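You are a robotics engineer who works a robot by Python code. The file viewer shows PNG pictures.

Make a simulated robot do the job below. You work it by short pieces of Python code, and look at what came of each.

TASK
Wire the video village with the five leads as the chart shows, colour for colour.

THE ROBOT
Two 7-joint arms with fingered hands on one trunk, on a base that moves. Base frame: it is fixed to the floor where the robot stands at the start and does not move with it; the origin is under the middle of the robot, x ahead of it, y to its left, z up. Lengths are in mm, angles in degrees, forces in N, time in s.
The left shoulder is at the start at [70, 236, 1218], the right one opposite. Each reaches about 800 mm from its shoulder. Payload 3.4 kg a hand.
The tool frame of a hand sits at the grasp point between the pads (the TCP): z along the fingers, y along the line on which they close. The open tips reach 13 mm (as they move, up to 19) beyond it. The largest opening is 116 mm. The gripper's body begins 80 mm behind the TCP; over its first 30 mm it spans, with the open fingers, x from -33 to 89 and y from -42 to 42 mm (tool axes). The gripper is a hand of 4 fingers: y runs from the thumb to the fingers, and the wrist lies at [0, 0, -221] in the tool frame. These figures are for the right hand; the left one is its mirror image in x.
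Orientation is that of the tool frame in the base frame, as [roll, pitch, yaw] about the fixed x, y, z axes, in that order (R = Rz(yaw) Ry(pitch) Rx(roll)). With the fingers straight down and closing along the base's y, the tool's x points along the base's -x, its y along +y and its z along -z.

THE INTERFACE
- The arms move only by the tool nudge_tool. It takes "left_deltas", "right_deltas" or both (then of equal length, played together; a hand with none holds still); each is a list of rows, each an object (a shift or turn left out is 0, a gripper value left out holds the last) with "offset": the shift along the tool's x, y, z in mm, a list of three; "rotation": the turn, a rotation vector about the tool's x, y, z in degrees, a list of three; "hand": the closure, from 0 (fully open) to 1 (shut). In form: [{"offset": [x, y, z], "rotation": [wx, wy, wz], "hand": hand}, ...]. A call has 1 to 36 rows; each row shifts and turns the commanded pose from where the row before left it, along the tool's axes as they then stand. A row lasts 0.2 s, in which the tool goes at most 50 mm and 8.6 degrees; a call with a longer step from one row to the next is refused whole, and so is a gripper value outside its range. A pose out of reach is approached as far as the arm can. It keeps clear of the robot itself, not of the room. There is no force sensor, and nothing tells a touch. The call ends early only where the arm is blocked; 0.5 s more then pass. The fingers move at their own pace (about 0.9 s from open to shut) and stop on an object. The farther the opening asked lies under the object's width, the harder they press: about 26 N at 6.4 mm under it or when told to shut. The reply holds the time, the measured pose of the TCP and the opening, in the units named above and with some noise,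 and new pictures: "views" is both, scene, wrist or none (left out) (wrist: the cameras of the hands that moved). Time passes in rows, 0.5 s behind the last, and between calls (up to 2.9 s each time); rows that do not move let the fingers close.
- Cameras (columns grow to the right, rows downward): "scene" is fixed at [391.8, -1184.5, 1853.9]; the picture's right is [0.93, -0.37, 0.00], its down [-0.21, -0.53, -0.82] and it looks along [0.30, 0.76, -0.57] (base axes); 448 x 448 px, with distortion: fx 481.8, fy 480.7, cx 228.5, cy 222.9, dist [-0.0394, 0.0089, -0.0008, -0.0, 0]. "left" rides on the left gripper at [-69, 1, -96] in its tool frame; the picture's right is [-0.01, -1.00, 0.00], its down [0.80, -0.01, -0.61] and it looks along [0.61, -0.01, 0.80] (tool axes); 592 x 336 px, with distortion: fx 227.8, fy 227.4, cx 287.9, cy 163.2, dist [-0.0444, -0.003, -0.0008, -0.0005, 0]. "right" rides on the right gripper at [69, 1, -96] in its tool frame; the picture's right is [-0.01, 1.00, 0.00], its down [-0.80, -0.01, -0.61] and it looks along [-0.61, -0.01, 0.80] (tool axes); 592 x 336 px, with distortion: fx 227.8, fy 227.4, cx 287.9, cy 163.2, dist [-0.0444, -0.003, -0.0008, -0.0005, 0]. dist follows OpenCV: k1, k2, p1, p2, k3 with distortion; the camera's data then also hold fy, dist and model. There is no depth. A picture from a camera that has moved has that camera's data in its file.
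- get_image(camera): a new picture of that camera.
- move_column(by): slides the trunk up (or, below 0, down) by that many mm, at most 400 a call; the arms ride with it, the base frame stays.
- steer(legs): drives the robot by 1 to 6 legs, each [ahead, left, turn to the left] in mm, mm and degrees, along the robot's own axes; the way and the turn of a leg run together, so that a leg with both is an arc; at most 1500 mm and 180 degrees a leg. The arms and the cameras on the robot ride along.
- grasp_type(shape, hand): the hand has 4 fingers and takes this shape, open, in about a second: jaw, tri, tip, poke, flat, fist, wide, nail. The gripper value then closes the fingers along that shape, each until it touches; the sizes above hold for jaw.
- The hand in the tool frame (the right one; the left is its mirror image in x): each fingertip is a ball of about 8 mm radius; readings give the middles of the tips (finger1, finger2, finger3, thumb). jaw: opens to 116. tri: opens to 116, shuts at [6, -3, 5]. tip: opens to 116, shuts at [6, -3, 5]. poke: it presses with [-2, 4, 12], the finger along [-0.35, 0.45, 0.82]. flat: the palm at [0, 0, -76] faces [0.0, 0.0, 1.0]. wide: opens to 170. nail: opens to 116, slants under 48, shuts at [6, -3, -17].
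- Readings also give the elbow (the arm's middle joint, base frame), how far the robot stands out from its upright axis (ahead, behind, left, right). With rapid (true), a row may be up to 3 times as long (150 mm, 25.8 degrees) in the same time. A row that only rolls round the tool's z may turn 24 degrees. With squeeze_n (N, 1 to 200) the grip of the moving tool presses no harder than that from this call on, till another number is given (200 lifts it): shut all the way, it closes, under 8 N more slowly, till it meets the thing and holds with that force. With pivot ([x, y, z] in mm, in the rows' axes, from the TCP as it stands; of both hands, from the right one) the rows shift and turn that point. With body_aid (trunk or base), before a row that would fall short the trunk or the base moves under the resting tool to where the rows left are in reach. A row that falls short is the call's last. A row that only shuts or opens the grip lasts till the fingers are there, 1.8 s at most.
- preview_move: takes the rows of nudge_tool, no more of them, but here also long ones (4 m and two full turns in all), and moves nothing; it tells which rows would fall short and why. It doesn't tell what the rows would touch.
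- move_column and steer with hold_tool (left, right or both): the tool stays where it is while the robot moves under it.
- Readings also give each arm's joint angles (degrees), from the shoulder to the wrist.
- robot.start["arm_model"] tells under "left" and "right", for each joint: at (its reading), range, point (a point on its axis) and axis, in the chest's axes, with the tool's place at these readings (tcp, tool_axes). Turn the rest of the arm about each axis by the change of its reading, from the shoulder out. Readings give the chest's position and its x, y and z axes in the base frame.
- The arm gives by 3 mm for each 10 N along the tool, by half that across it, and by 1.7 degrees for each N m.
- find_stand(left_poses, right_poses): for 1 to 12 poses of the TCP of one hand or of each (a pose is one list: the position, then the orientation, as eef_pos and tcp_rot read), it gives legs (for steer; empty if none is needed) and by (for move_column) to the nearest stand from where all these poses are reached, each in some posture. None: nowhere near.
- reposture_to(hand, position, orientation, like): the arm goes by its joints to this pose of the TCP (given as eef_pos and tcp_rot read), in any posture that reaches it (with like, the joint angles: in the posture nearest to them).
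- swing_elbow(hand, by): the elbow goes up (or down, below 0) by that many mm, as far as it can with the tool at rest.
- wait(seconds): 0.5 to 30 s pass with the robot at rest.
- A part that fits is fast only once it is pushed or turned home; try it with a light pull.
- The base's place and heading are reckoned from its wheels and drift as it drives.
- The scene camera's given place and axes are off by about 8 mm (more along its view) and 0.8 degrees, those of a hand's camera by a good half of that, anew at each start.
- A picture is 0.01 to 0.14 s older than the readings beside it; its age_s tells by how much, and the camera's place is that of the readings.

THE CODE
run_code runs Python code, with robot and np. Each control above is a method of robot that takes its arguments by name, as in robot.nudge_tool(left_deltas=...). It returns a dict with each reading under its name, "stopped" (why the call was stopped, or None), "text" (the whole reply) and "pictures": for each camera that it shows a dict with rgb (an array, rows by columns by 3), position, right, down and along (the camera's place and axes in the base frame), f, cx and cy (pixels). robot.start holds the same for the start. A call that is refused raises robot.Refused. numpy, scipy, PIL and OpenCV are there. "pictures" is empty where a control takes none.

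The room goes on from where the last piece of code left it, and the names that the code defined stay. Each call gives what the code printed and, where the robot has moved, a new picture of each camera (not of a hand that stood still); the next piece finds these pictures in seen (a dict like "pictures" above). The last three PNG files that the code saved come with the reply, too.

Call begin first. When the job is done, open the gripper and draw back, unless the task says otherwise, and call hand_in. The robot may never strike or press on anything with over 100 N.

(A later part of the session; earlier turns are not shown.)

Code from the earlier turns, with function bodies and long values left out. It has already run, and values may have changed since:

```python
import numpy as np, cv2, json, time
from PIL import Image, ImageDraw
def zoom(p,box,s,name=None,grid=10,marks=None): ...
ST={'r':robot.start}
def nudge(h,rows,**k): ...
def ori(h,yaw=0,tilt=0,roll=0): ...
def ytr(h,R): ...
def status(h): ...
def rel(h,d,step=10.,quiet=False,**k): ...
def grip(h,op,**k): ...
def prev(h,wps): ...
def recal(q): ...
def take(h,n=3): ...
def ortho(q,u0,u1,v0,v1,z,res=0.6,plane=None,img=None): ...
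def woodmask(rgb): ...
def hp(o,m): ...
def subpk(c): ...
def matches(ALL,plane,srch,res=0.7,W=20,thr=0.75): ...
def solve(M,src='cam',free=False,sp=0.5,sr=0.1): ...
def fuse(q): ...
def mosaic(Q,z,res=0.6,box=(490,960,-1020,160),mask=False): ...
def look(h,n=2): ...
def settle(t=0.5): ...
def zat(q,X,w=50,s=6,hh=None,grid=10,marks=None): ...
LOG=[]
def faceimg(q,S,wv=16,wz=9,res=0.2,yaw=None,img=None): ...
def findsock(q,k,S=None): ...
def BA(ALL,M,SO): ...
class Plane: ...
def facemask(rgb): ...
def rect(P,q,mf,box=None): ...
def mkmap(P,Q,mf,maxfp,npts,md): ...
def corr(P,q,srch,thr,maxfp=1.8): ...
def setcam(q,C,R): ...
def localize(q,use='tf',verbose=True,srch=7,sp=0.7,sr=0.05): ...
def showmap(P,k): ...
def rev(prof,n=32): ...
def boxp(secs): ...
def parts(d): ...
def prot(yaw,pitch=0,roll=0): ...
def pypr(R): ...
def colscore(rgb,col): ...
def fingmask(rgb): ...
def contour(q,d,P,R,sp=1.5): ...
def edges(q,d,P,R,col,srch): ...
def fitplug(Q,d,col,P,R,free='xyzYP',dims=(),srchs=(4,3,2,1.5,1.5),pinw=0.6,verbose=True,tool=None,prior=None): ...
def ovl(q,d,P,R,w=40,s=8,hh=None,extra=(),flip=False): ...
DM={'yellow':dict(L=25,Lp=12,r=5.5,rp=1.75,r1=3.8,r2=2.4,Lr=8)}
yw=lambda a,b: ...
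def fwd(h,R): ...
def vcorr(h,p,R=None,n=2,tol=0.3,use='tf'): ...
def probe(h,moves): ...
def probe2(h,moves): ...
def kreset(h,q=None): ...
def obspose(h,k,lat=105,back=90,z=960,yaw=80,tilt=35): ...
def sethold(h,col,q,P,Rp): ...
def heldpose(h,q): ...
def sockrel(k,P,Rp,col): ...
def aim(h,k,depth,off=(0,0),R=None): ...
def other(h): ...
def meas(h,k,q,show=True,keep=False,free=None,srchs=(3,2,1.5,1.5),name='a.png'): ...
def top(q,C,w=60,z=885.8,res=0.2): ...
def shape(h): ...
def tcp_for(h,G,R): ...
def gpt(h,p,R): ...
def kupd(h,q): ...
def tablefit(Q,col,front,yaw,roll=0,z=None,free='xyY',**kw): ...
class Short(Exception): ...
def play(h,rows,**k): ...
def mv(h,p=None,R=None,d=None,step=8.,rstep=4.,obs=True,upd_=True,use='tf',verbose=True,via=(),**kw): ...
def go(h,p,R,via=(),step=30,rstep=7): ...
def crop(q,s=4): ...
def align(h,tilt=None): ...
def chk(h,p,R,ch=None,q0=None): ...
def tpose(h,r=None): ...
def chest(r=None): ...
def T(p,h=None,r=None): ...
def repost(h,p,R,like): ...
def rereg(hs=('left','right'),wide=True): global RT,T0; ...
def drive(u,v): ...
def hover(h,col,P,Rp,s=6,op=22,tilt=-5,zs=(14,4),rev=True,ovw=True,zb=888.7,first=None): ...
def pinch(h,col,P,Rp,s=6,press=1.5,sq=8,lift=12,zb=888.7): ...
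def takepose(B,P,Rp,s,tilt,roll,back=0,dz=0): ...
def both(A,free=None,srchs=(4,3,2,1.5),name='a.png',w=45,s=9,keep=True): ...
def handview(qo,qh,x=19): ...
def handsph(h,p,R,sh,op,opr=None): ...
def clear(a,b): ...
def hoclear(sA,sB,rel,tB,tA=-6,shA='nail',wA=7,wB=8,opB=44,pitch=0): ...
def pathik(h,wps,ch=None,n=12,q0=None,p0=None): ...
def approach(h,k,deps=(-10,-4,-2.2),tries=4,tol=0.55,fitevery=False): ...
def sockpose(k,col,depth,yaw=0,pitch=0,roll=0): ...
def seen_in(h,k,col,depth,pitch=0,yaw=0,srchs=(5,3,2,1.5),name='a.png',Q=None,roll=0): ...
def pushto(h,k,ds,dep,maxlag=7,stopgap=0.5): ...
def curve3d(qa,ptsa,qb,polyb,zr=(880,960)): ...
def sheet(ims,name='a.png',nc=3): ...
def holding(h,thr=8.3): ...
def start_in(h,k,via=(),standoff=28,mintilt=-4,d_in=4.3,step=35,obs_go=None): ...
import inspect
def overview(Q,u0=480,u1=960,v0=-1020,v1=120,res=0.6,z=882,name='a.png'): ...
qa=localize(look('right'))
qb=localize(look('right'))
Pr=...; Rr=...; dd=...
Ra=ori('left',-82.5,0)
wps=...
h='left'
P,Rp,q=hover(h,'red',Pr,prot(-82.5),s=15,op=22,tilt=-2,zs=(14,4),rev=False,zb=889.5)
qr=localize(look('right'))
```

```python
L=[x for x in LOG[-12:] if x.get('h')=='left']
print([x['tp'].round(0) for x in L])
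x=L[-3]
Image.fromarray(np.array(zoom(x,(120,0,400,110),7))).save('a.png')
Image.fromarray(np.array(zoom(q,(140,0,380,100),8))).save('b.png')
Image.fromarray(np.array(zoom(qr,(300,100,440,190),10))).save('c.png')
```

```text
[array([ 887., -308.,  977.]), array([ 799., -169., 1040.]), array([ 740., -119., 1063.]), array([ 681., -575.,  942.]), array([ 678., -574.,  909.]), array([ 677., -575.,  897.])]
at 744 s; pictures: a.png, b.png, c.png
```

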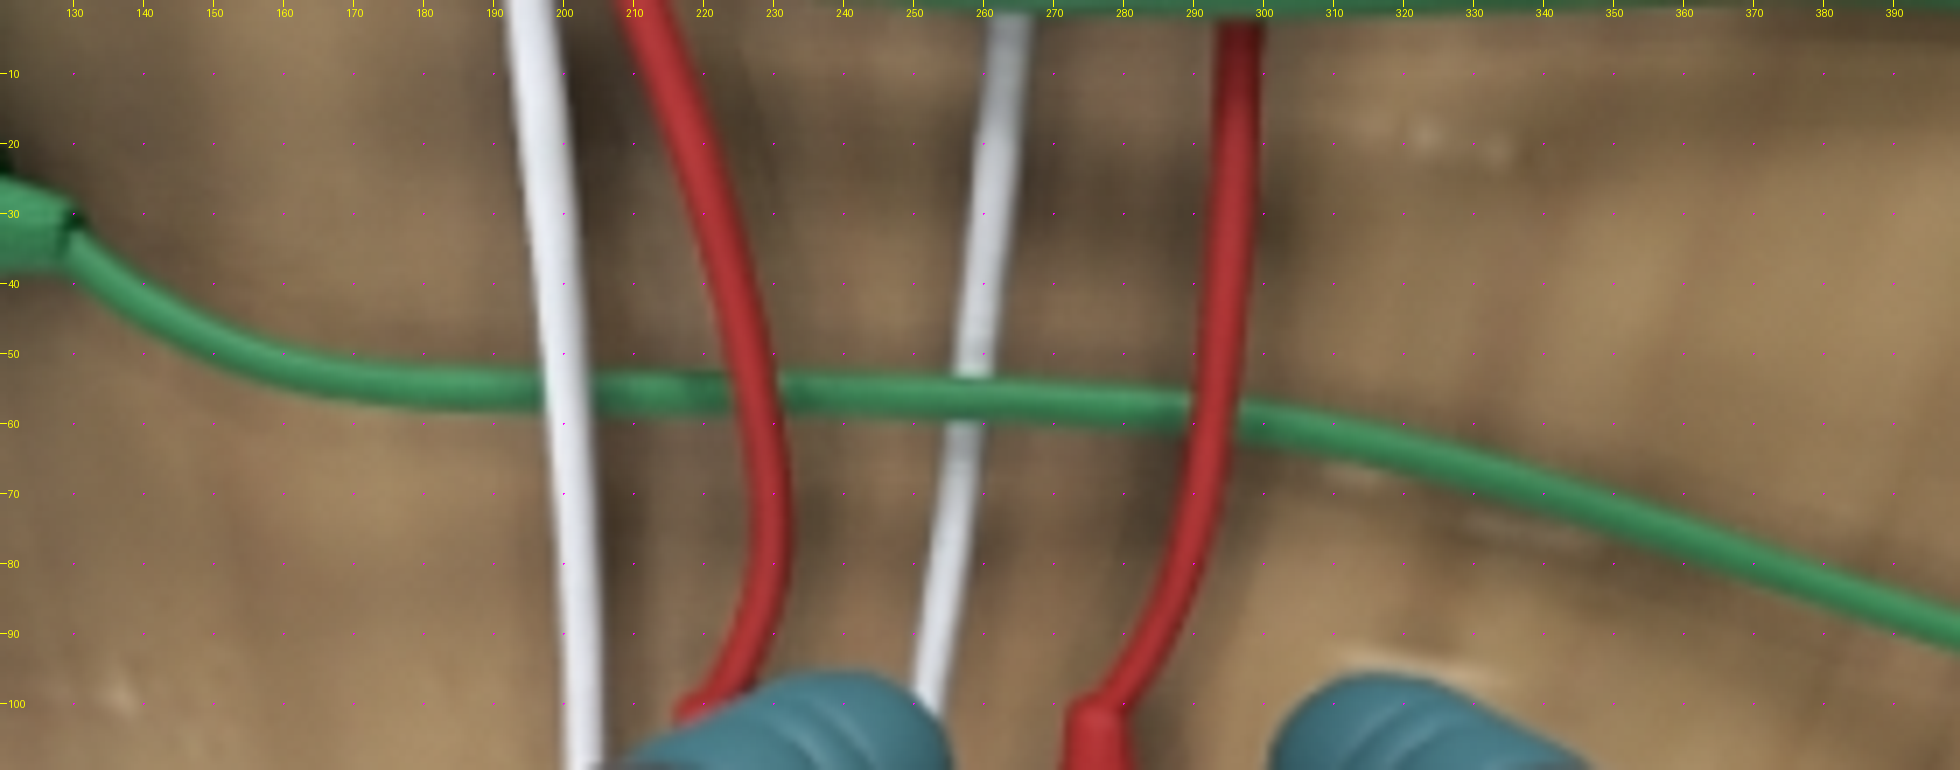

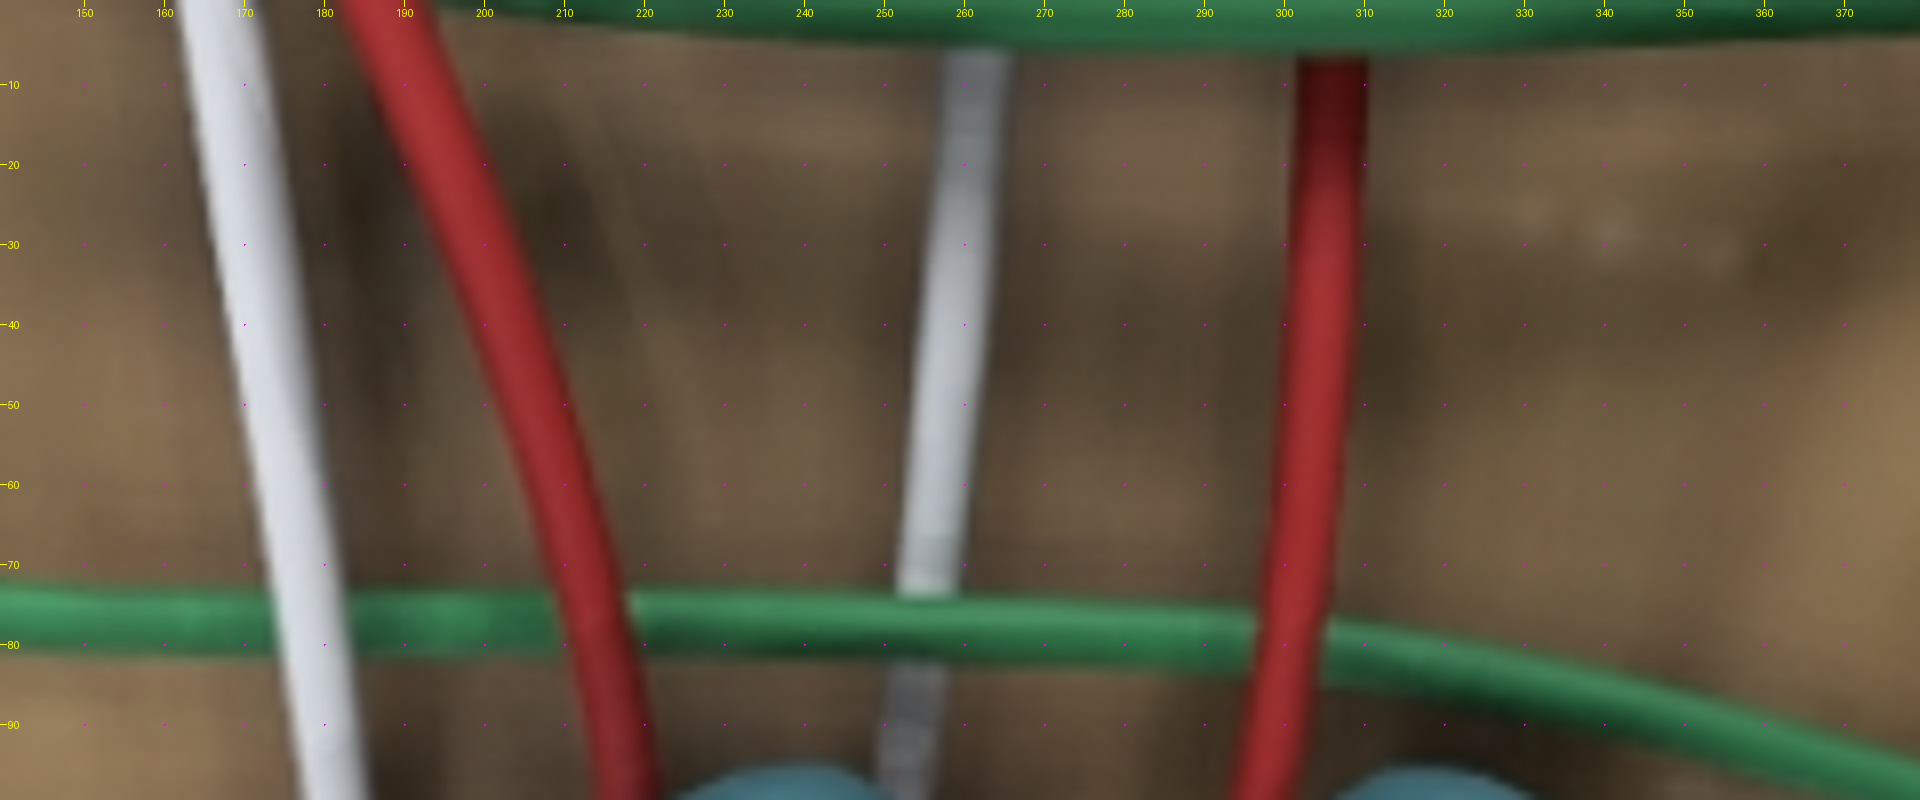

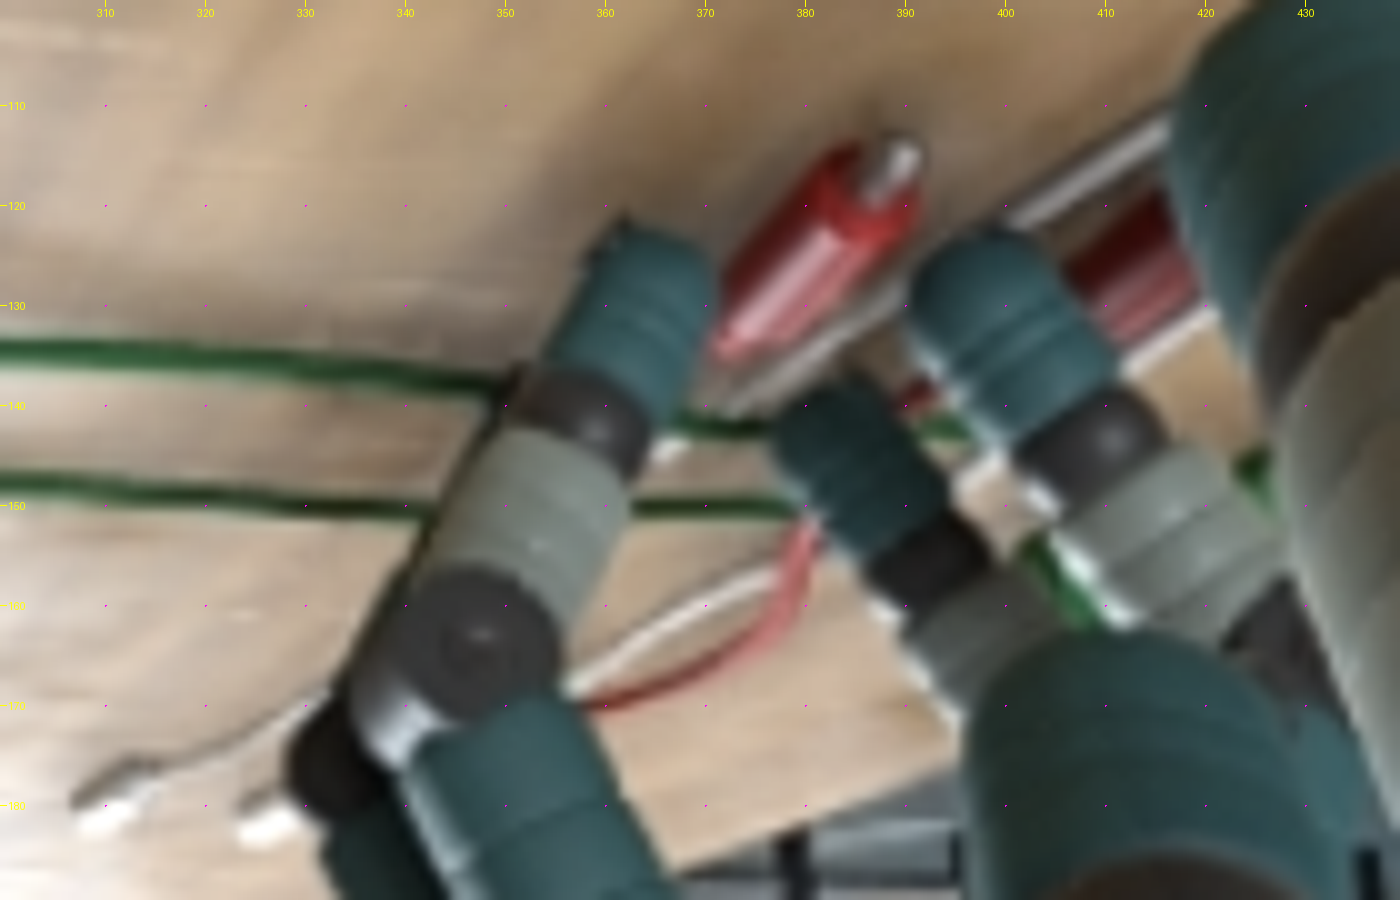

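```python
q=mv(h,d=[0,0,60],step=15); grip(h,116)
S=[]
for p,y in (([640,-540,945],-85),([640,-470,945],-85),([640,-400,945],-85)):
    go(h,p,ori(h,y,-10)); S.append(localize(look(h)))
for i,x in enumerate(S):
    Image.fromarray(np.array(zoom(x,(60,0,520,170),4))).save('abc'[i]+'.png')
```

```text
left at [ 679.45 -574.1   959.51] [-82.8  -1.7   0. ] err [2.17 0.86 1.7 ] [71, 7] open 21.3
left p [ 640.4 -540.7  944.5] ytr [-85.  -10.   -0.1] open 115.8 q [80.2, 12.6, -99.0, 112.0, 79.5, -93.0, -73.6] elb [ 672. -275. 1205.] chest [ 335. -544. 1255.] t 747.0
loc left [-0.76  1.14 -0.57 -0.03  0.02 -0.02] [83, 0] 0.09 tcp [ 639.99 -539.05  944.06] [-84.87 -10.01  -0.06]
left p [ 642.3 -471.8  945. ] ytr [-84.9 -10.2  -0.1] open 115.8 q [82.4, 27.1, -101.1, 123.1, 78.5, -91.5, -76.9] elb [ 656. -211. 1215.] chest [ 334. -544. 1254.] t 748.3
loc left [-0.18  0.43  0.04 -0.01  0.02 -0.  ] [83, 6] 0.09 tcp [ 642.26 -470.52  944.85] [-84.88 -10.16  -0.18]
left p [ 637.9 -399.2  946.8] ytr [-84.9 -10.2  -0.1] open 115.8 q [83.8, 44.2, -103.3, 133.3, 75.6, -90.4, -83.7] elb [ 619. -140. 1225.] chest [ 334. -543. 1254.] t 749.5
loc left [-0.42  0.54  0.19  0.03  0.06  0.06] [71, 9] 0.08 tcp [ 638.2  -397.22  947.22] [-84.92 -10.17  -0.16]
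at 749 s; pictures: scene, left, a.png, b.png, c.png
```

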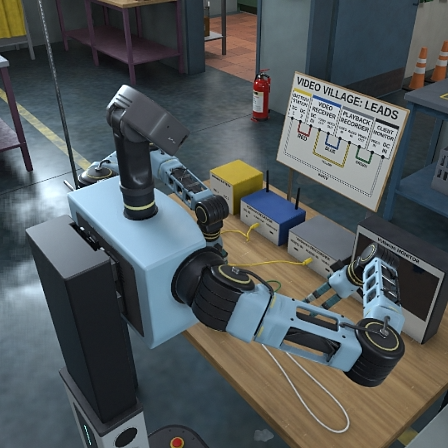

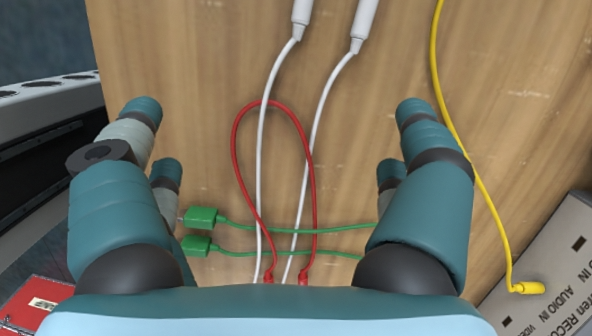

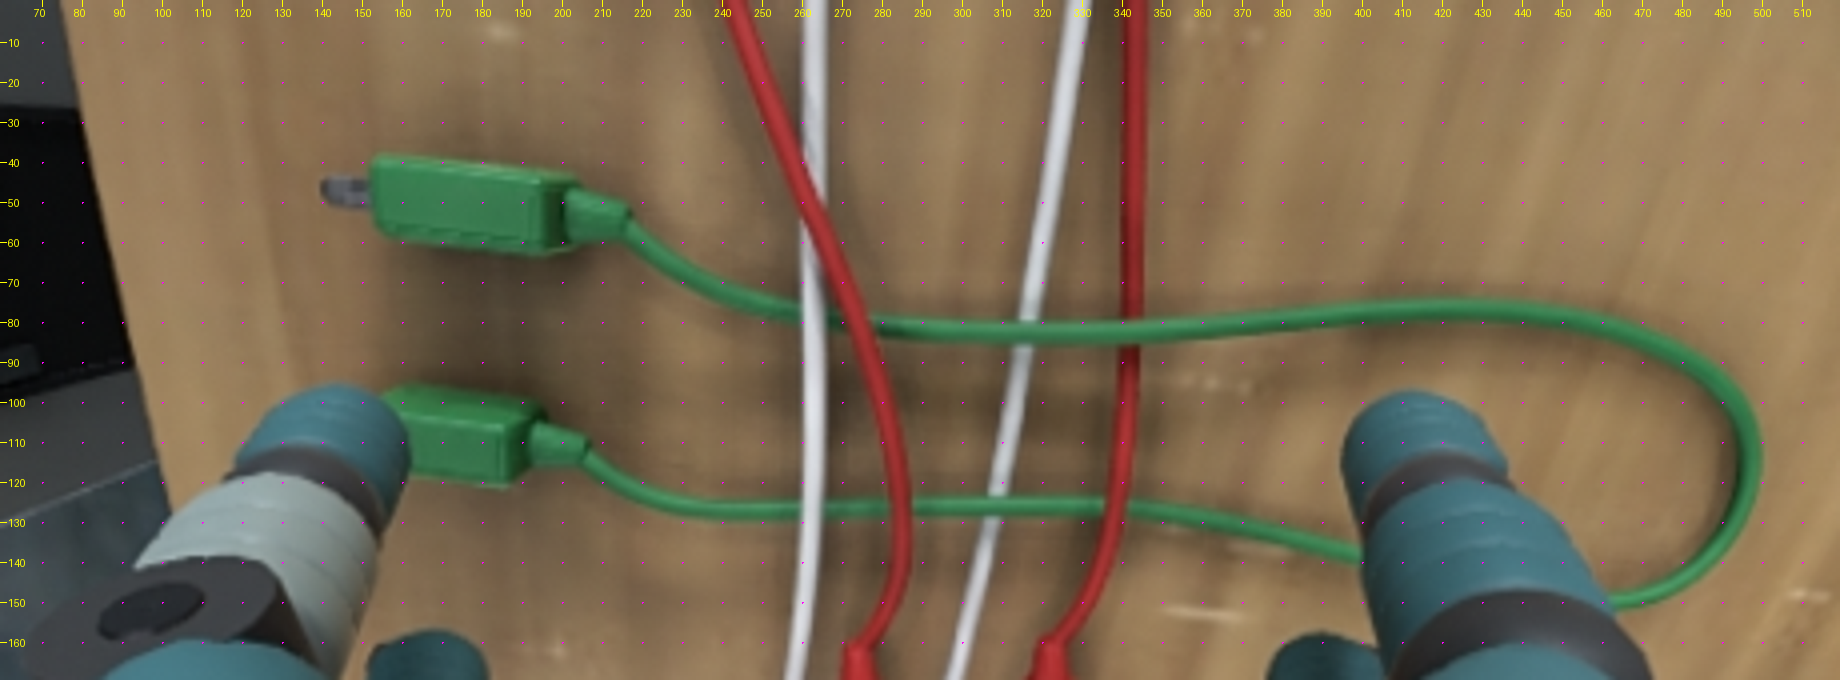

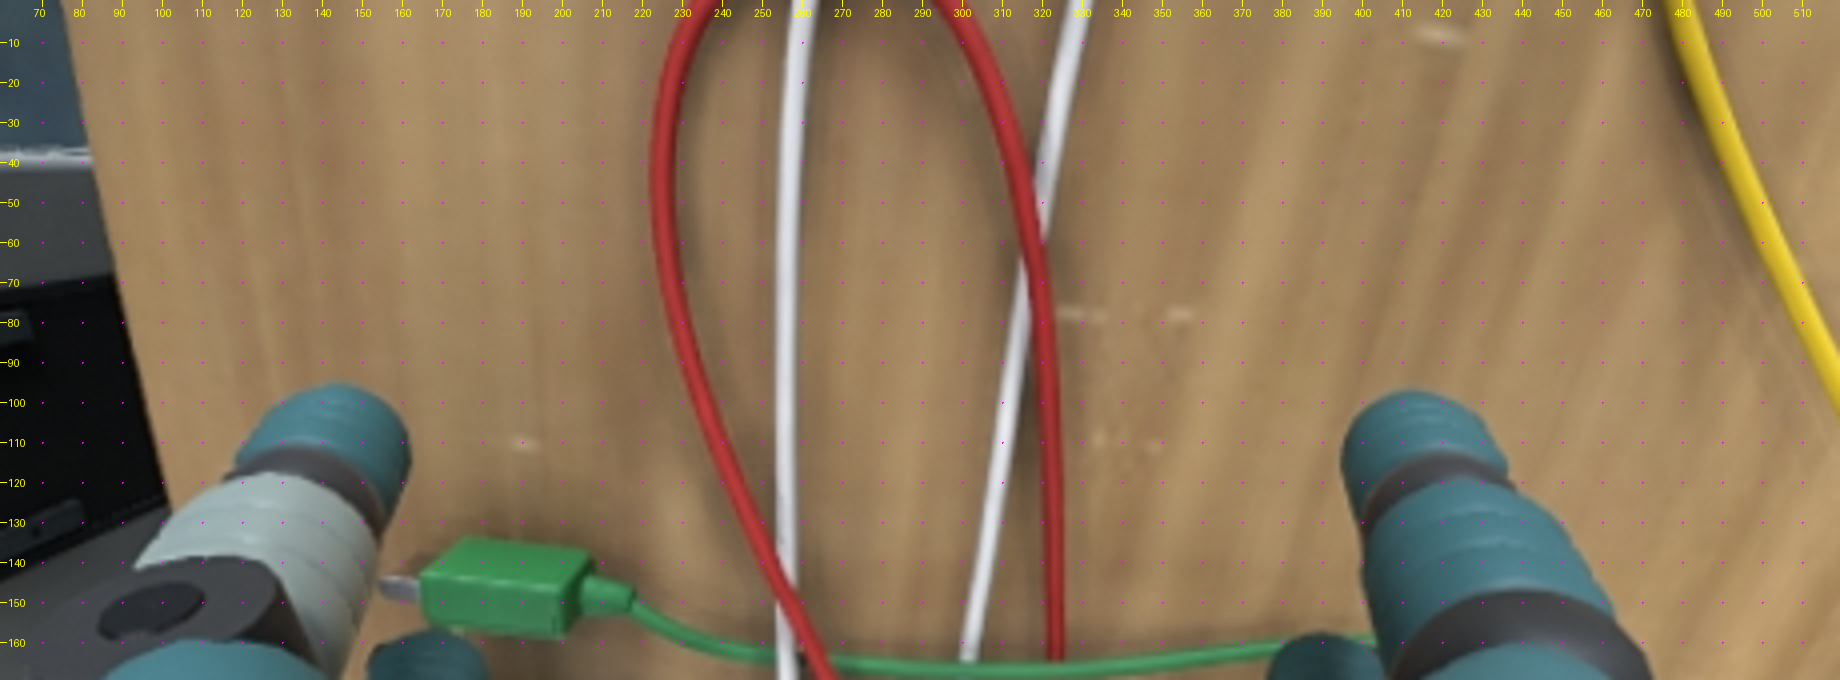

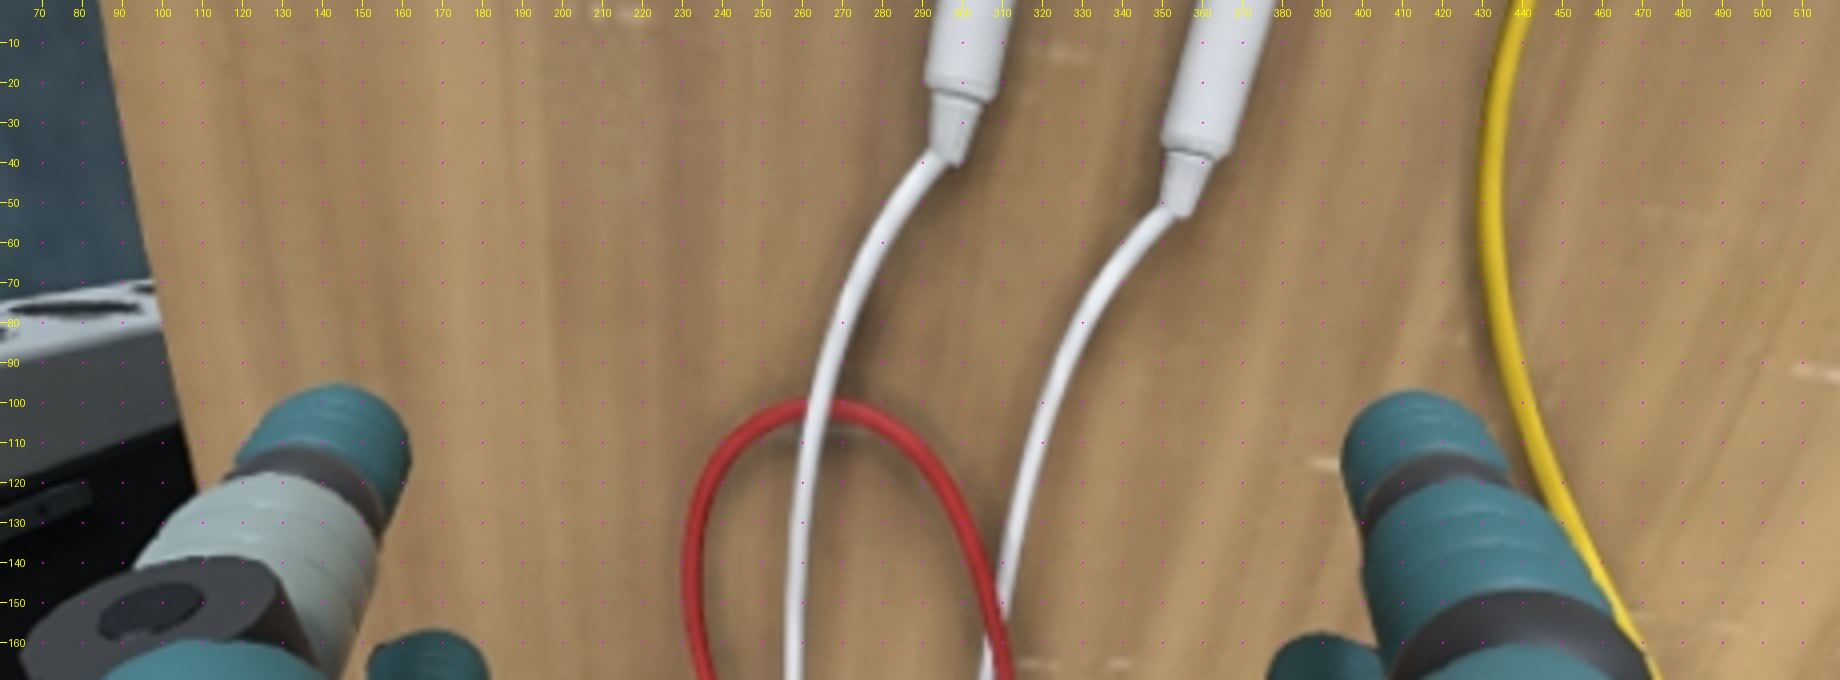

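```python
go('left',[700,-330,1000],ori('left',-60,0))
h='right'; go(h,[640,-670,935],ori(h,90,0),via=[([720,-690,990],ori(h,95,15))]); grip(h,60)
q=localize(look(h)); kreset(h,q)
def savetop(q,C,w,z=882,res=0.2,name='b.png'):
    t=top(q,C,w,z,res); (Image.fromarray(t) if isinstance(t,np.ndarray) else t).save(name)
savetop(q,[640,-640],80,882,0.16)
```

```text
left p [ 699.1 -331.   999.1] ytr [-60.2   0.4  -0. ] open 115.8 q [90.4, 66.4, -97.1, 130.6, 85.6, -84.4, -85.4] elb [ 543.  -68. 1253.] chest [ 336. -542. 1254.] t 751.7
right p [ 639.4 -671.   935.8] ytr [90.2 -0.1 -0.2] open 115.7 q [65.9, 49.4, -88.3, 134.7, 66.7, -89.2, -95.3] elb [ 584. -969. 1173.] chest [ 334. -543. 1254.] t 753.7
loc right [-0.37  1.17  0.3  -0.02  0.02  0.09] [57, 3] 0.1 tcp [ 639.15 -669.74  935.38] [90.16 -0.14 -0.21]
at 756 s; pictures: scene, right, left, b.png
```

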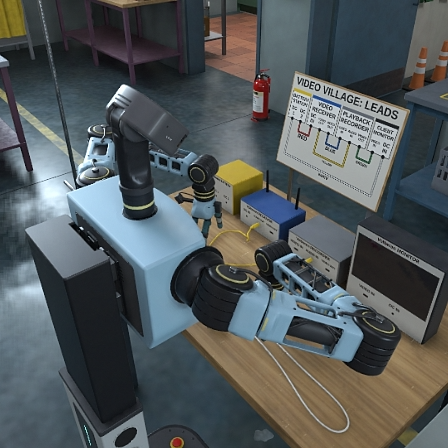

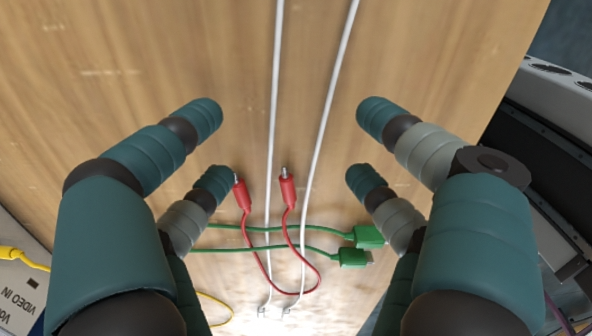

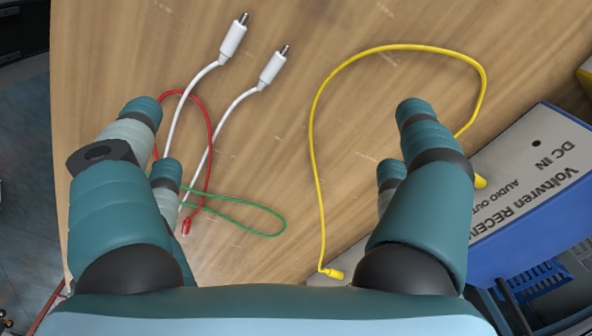

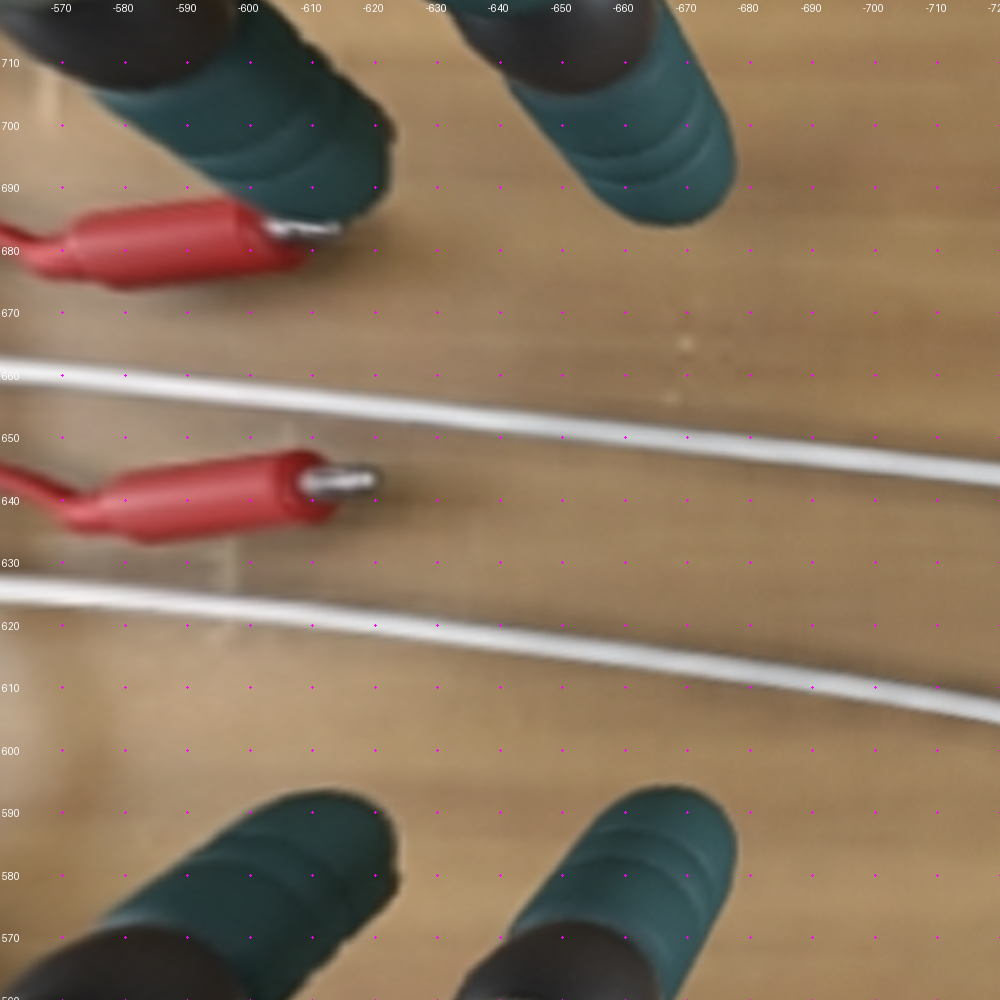

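```python
grip(h,4); R=ori(h,84,0)
q=mv(h,tcp_for(h,[635.5,-637,900],R),R,step=12)
q=mv(h,tcp_for(h,[635.5,-637,889.6],R),R,step=4,upd_=False)
nudge(h,[{'hand':float(1-o/116)} for o in np.linspace(8,38,7)]+[{}])
q=localize(look(h)); savetop(q,[640,-620],70,882,0.16,'a.png')
q=mv(h,d=[0,0,40],step=10); savetop(q,[640,-620],70,882,0.16)
Rb=ori('left',97,0)
print(pathik('left',[(np.array([680,-450,1000.]),ori('left',30,0)),(np.array([640,-617,930.]),Rb),(np.array([640,-617,893.]),Rb),(np.array([615,-530,1000.]),ori('left',55,0)),(np.array([600,-400,1050.]),ori('left',0,0)),(np.array([595,-270,1000.]),ori('left',-50,0)),(np.array([595,-155,893.]),ori('left',-88,0))]))
```

```text
right at [ 633.7  -656.26  903.39] [84.  -0.3  0.2] err [ 0.19 -0.36 -0.91] [38, 0] open 3.8
right at [ 633.51 -656.43  893.93] [84.  -0.3  0.2] err [-0.01 -0.53  0.03] [35, 0] open 3.8
loc right [ 0.1   0.23 -0.29  0.   -0.03  0.13] [32, 0] 0.1 tcp [ 633.97 -656.63  893.31] [84.02 -0.28  0.15]
right at [ 634.44 -656.55  934.98] [84.  -0.3  0.1] err [ 0.93 -0.65  1.08] [44, 4] open 39.7
{'q': array([ -52.,   53.,   32.,  134.,   57.,  -88., -159.]), 'marg': np.float64(3.0), 'err': np.float64(36.2), 'dq': np.float64(12.0), 'j6min': np.float64(82.0), 'j4min': np.float64(100.0)}
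at 764 s; pictures: scene, right, a.png, b.png
```

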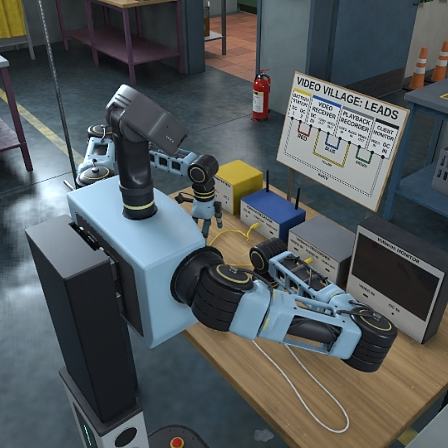

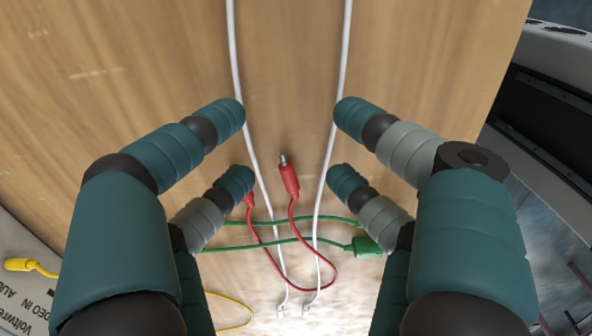

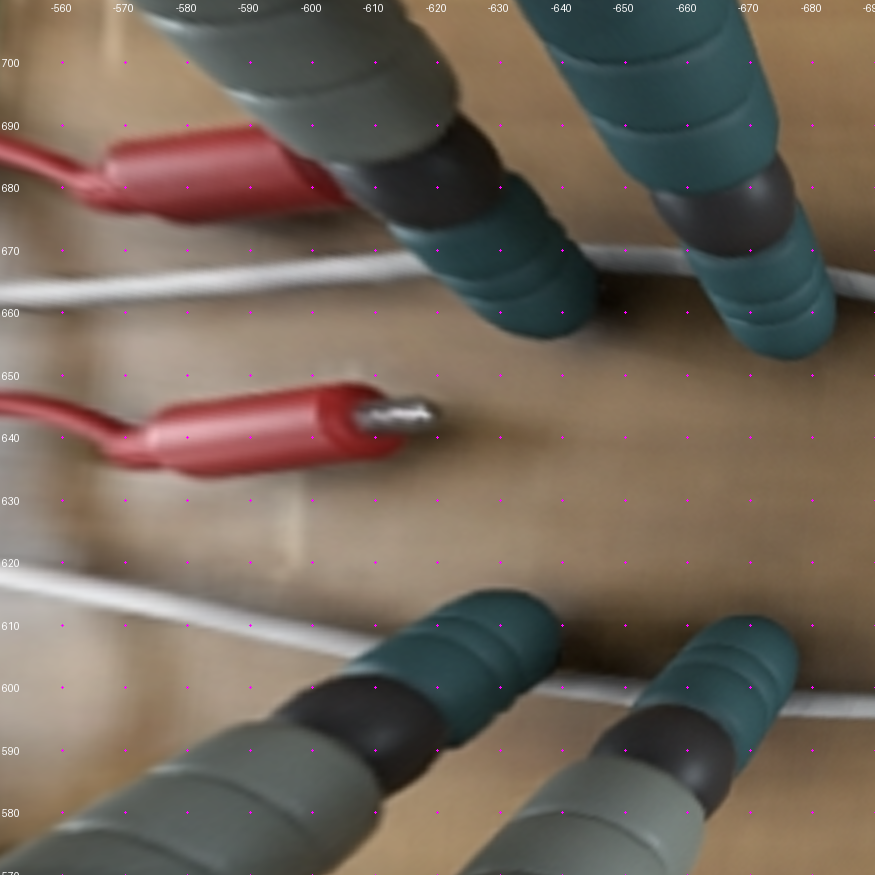

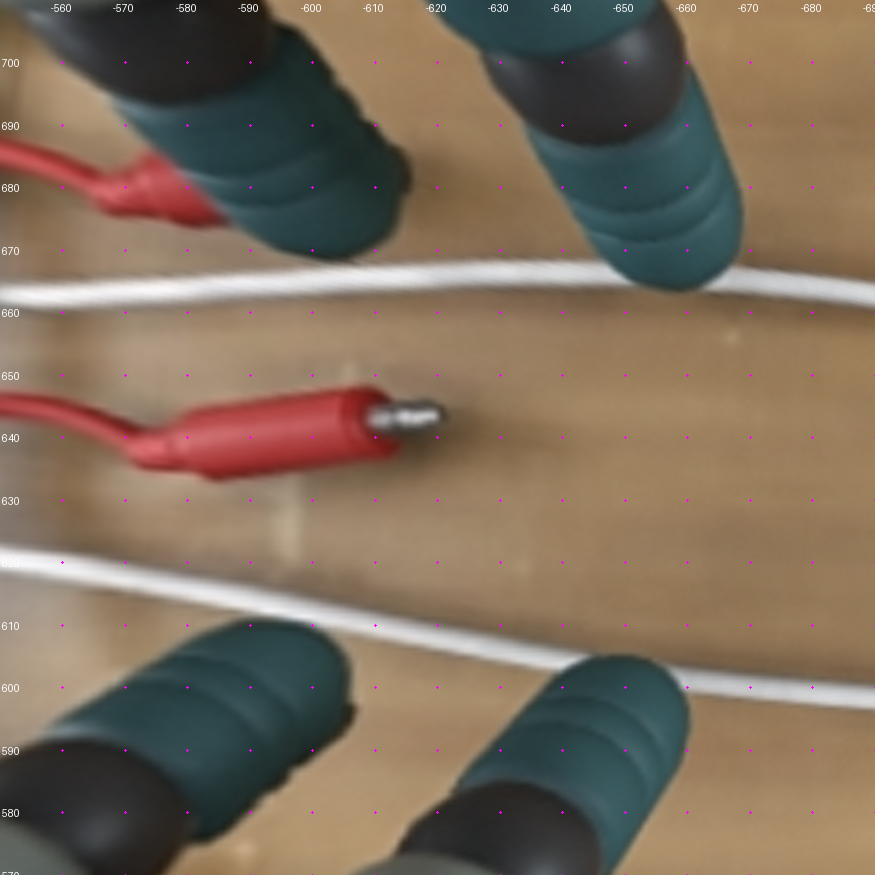

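```python
wps=[(np.array([680,-450,1000.]),ori('left',30,0)),(np.array([640,-617,930.]),Rb),(np.array([640,-617,893.]),Rb),(np.array([625,-530,1000.]),ori('left',55,0)),(np.array([615,-400,1040.]),ori('left',0,0)),(np.array([605,-270,1000.]),ori('left',-50,0)),(np.array([595,-155,893.]),ori('left',-88,0))]
c,A=chest()
for cu,cv in ((335,-540),(260,-540),(220,-540),(260,-620),(220,-620),(335,-680)):
    print(cu,cv,pathik('left',wps,ch=(np.array([cu,cv,c[2]]),A),p0=(np.array([700,-330,1000.]),ori('left',-60,0))) if False else pathik('left',wps,ch=(np.array([cu,cv,c[2]]),A)))
```

```text
335 -540 {'q': array([ -52.,   54.,   32.,  134.,   57.,  -88., -158.]), 'marg': np.float64(3.0), 'err': np.float64(29.2), 'dq': np.float64(13.0), 'j6min': np.float64(82.0), 'j4min': np.float64(100.0)}
260 -540 {'q': array([  61.,   92.,  -89.,  121.,   76.,  -66., -145.]), 'marg': np.float64(10.0), 'err': np.float64(0.0), 'dq': np.float64(18.0), 'j6min': np.float64(66.0), 'j4min': np.float64(85.0)}
220 -540 {'q': array([  65.,   85.,  -89.,  113.,   78.,  -69., -147.]), 'marg': np.float64(19.0), 'err': np.float64(0.0), 'dq': np.float64(29.0), 'j6min': np.float64(69.0), 'j4min': np.float64(76.0)}
260 -620 {'q': array([  56.,   97.,  -85.,  110.,   83.,  -62., -162.]), 'marg': np.float64(10.0), 'err': np.float64(0.0), 'dq': np.float64(19.0), 'j6min': np.float64(62.0), 'j4min': np.float64(101.0)}
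220 -620 {'q': array([  61.,   89.,  -86.,  102.,   84.,  -66., -163.]), 'marg': np.float64(9.0), 'err': np.float64(0.0), 'dq': np.float64(29.0), 'j6min': np.float64(66.0), 'j4min': np.float64(92.0)}
335 -680 {'q': array([  42.,  106.,  -81.,  114.,   85.,  -51., -169.]), 'marg': np.float64(3.0), 'err': np.float64(35.5), 'dq': np.float64(22.0), 'j6min': np.float64(49.0), 'j4min': np.float64(114.0)}
at 764 s; pictures: none, as the robot has not moved
```

```python
go('right',[760,-840,1000],ori('right',0,0),via=[([660,-700,1000],ori('right',70,0))]); grip('right',116)
go('left',[740,-380,1000],ori('left',0,0))
drive(240,-540)
h='left'
prev(h,wps)
go(h,[640,-617,940],Rb,via=[(np.array([680,-500,990.]),ori('left',50,0))]); grip(h,18)
q=localize(look(h)); kreset(h,q)
PB,RB_=tablefit([q],'red',[642,-613],-83)
P,Rp,q=hover(h,'red',PB,RB_,s=13,op=18,tilt=-2,zs=(14,4),rev=True,zb=889.5)
```

```text
right p [ 758.2 -840.6  997.7] ytr [0.3 0.1 0.2] open 39.7 q [68.6, 69.4, -72.0, 114.0, 82.3, -90.7, -47.4] elb [  516. -1024.  1220.] chest [ 334. -543. 1255.] t 767.8
left p [ 739.2 -378.9  998.6] ytr [ 0.4 -0.2  0.2] open 115.8 q [86.8, 52.1, -94.0, 118.9, 85.1, -85.5, -22.1] elb [ 599. -112. 1247.] chest [ 336. -543. 1261.] t 771.1
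 reg left [-0.08  0.71 -0.13 -0.02 -0.08  0.04] [124, 2] 0.07
 reg right [ 1.6   1.87  0.25 -0.07 -0.02  0.02] [110, 7] 0.06
 reg left [-0.78 -0.45 -0.11 -0.03 -0.07  0.01] [126, 2] 0.08
 reg right [ 0.62  0.57  0.15 -0.06 -0.03 -0.  ] [112, 7] 0.07
chest [ 239.7 -539.  1260.4] yaw -0.34
every row is in reach
left fingertips at the last pose, as now bent (base frame): [[546.0, 24.0, 888.0], [558.0, -12.0, 889.0], [683.0, 32.0, 888.0], [670.0, 67.0, 889.0]]
left p [ 640.1 -616.8  941.8] ytr [96.6  0.1 -0.1] open 115.8 q [78.4, 3.0, -94.1, 85.7, 78.5, -84.6, 90.7] elb [ 576. -322. 1197.] chest [ 240. -541. 1256.] t 777.8
loc left [-1.08 -0.8  -0.75 -0.01 -0.01  0.08] [56, 0] 0.06 tcp [ 639.27 -617.12  940.24] [96.72  0.06 -0.17]
plug [ 642.29 -613.51  885.75] [-82.2  -0.    0. ] tip [ 643.79 -624.4   885.75] n [76] res 0.12 sd [0.05 0.1  0.16] {}
left at [ 643.7  -620.18  908.5 ] [97.8 -1.9  0.2] err [ 0.61 -0.89 -0.06] [39, 0] open 17.5
plug [ 642.17 -613.52  885.75] [-82.5  -0.    0. ] tip [ 643.61 -624.42  885.75] n [76] res 0.16 sd [0.04 0.08 0.15] {}
left at [ 642.07 -618.77  900.  ] [97.8 -1.8  0.2] err [-0.86  0.53  1.44] [35, 0] open 17.5
plug [ 642.24 -613.44  885.75] [-82.3  -0.    0. ] tip [ 643.71 -624.34  885.75] n [73] res 0.11 sd [0.04 0.08 0.14] {}
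at 782 s; pictures: scene, right, left, a.png
```

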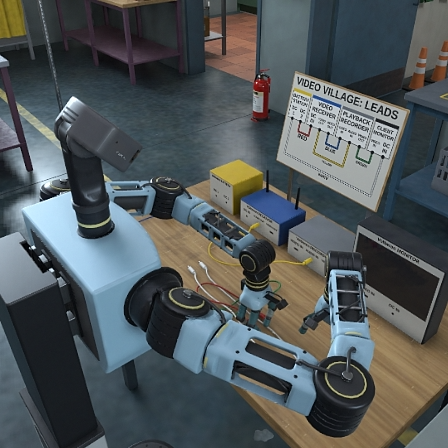

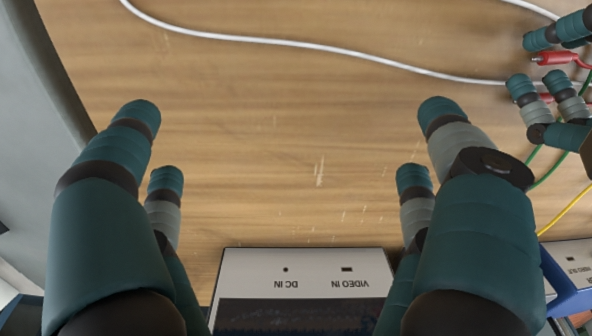

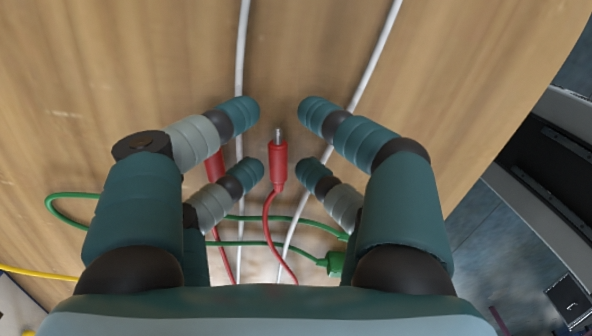

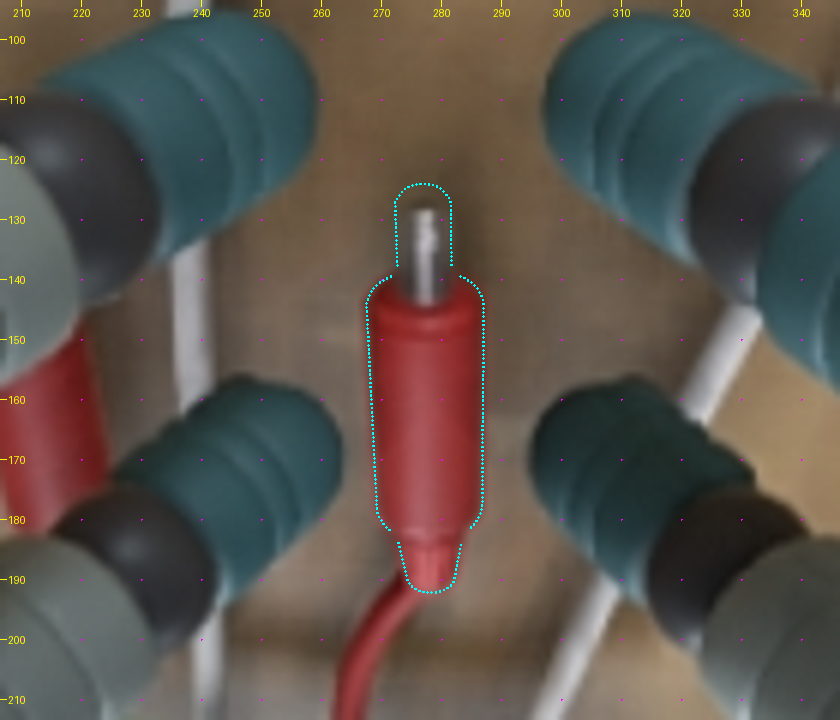

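```python
DM['red']['Lp']=10; DM['white']['Lp']=10
q=mv(h,None,ori(h,97.7,-4))
q0,q=pinch(h,'red',P,Rp,s=13,press=1.5,sq=200,lift=14,zb=889.5)
print(holding(h))
if holding(h):
    t=-4
    via=[(np.array([638,-600,935.]),ori(h,90,t)),(np.array([625,-530,1000.]),ori(h,55,t)),(np.array([612,-400,1040.]),ori(h,2,t)),(np.array([605,-270,1000.]),ori(h,-50,t))]
    q1=mv(h,[597,-165,915],ori(h,-86,t),via=via,step=30,rstep=8); print(holding(h),ST['r'][h+'_fingertips'])
    if holding(h):
        q2=mv(h,[596,-158,896],None,step=8); grip(h,20); q3=mv(h,d=[0,0,70],step=15)
sheet([crop(q0),crop(q),crop(q1)],'a.png')
```

```text
left at [ 641.58 -618.36  900.63] [97.8 -4.2 -0.1] err [-0.8   0.61  1.15] [35, 0] open 17.5
left at [ 642.15 -619.36  895.03] [97.7 -4.  -0. ] err [-0.87 -0.34  1.14] [30, 0] open 17.8
closed 3.0 [[-19.3, 5.5, 3.2], [19.4, 10.1, 4.4], [19.0, -10.0, 4.4], [-19.4, -4.2, 3.0]]
ball centre z 889.38
plug [ 641.07 -613.59  885.75] [-83.6  -0.    0. ] tip [ 642.19 -623.53  885.75] n [55] res 0.24 sd [0.04 0.09 0.16] {}
left at [ 641.69 -619.61  906.39] [97.8 -4.3 -0.1] err [-1.33 -0.59 -1.49] [42, 0] open 3.0
[[-19.3, 5.5, 3.2], [19.4, 10.1, 4.4], [19.0, -10.0, 4.4], [-19.4, -4.2, 3.0]]
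True
left at [ 597.47 -163.02  914.99] [-85.7  -4.   -0.3] err [ 0.47  1.98 -0.01] [118, 0] open 0.0
False [[-19.7, 6.3, 5.3], [19.3, 3.5, 3.6], [19.0, -5.1, 3.4], [-19.1, -2.4, 4.5]]
at 792 s; pictures: scene, left, a.png
```

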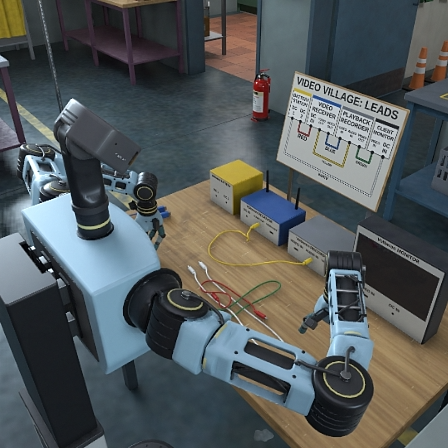

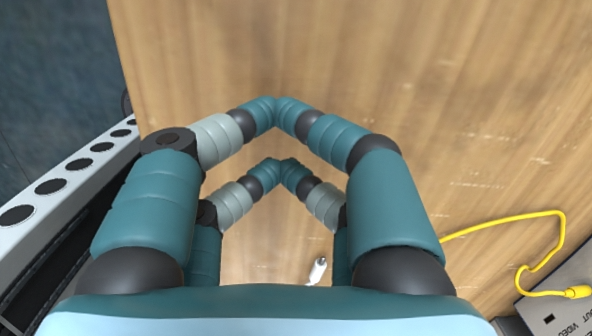

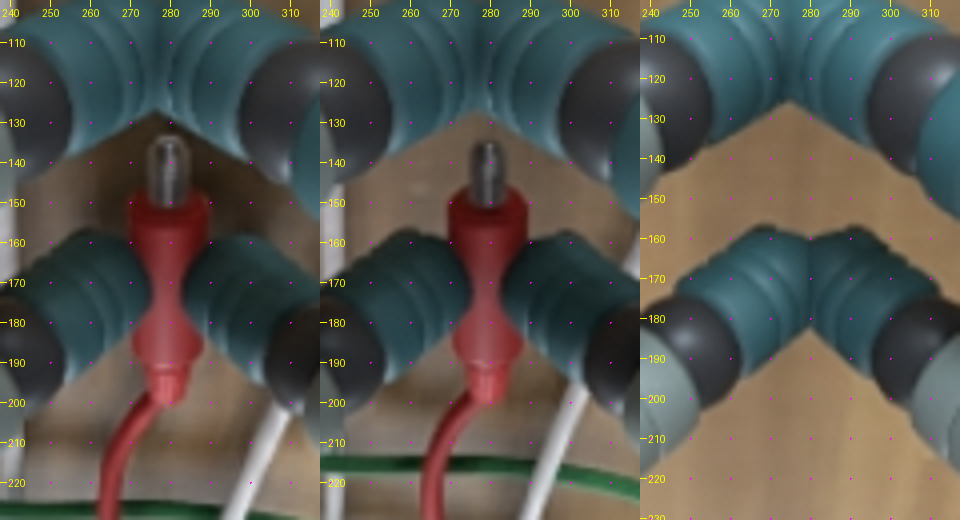

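```python
q=mv(h,d=[0,0,50],step=20,obs=False); grip(h,116)
go(h,[625,-520,960],ori(h,-85,-10),via=[([620,-300,990],ori(h,-85,-10))]); qa=localize(look(h))
go(h,[625,-590,950],ori(h,-85,-10)); qb=localize(look(h))
Image.fromarray(np.array(zoom(qa,(60,0,520,230),4))).save('a.png'); Image.fromarray(np.array(zoom(qb,(60,0,520,230),4))).save('b.png')
```

```text
left p [ 623.6 -519.3  958.8] ytr [-85.1  -9.9   0.1] open 115.4 q [79.2, 16.0, -92.8, 101.0, 78.6, -96.2, -89.2] elb [ 576. -258. 1205.] chest [ 239. -539. 1255.] t 799.1
loc left [ 0.6  -1.38  0.73  0.01  0.08 -0.01] [89, 7] 0.09 tcp [ 623.52 -519.73  959.5 ] [-85.15  -9.89  -0.02]
left p [ 622.5 -590.2  951.1] ytr [-85.1 -10.    0. ] open 115.4 q [77.6, 1.2, -92.7, 86.5, 77.8, -96.2, -88.9] elb [ 577. -327. 1197.] chest [ 239. -539. 1255.] t 800.4
loc left [ 0.14 -1.16 -1.06  0.06  0.06  0.  ] [105, 5] 0.08 tcp [ 623.05 -590.52  950.5 ] [-85.15 -10.    -0.  ]
at 800 s; pictures: scene, left, a.png, b.png
```

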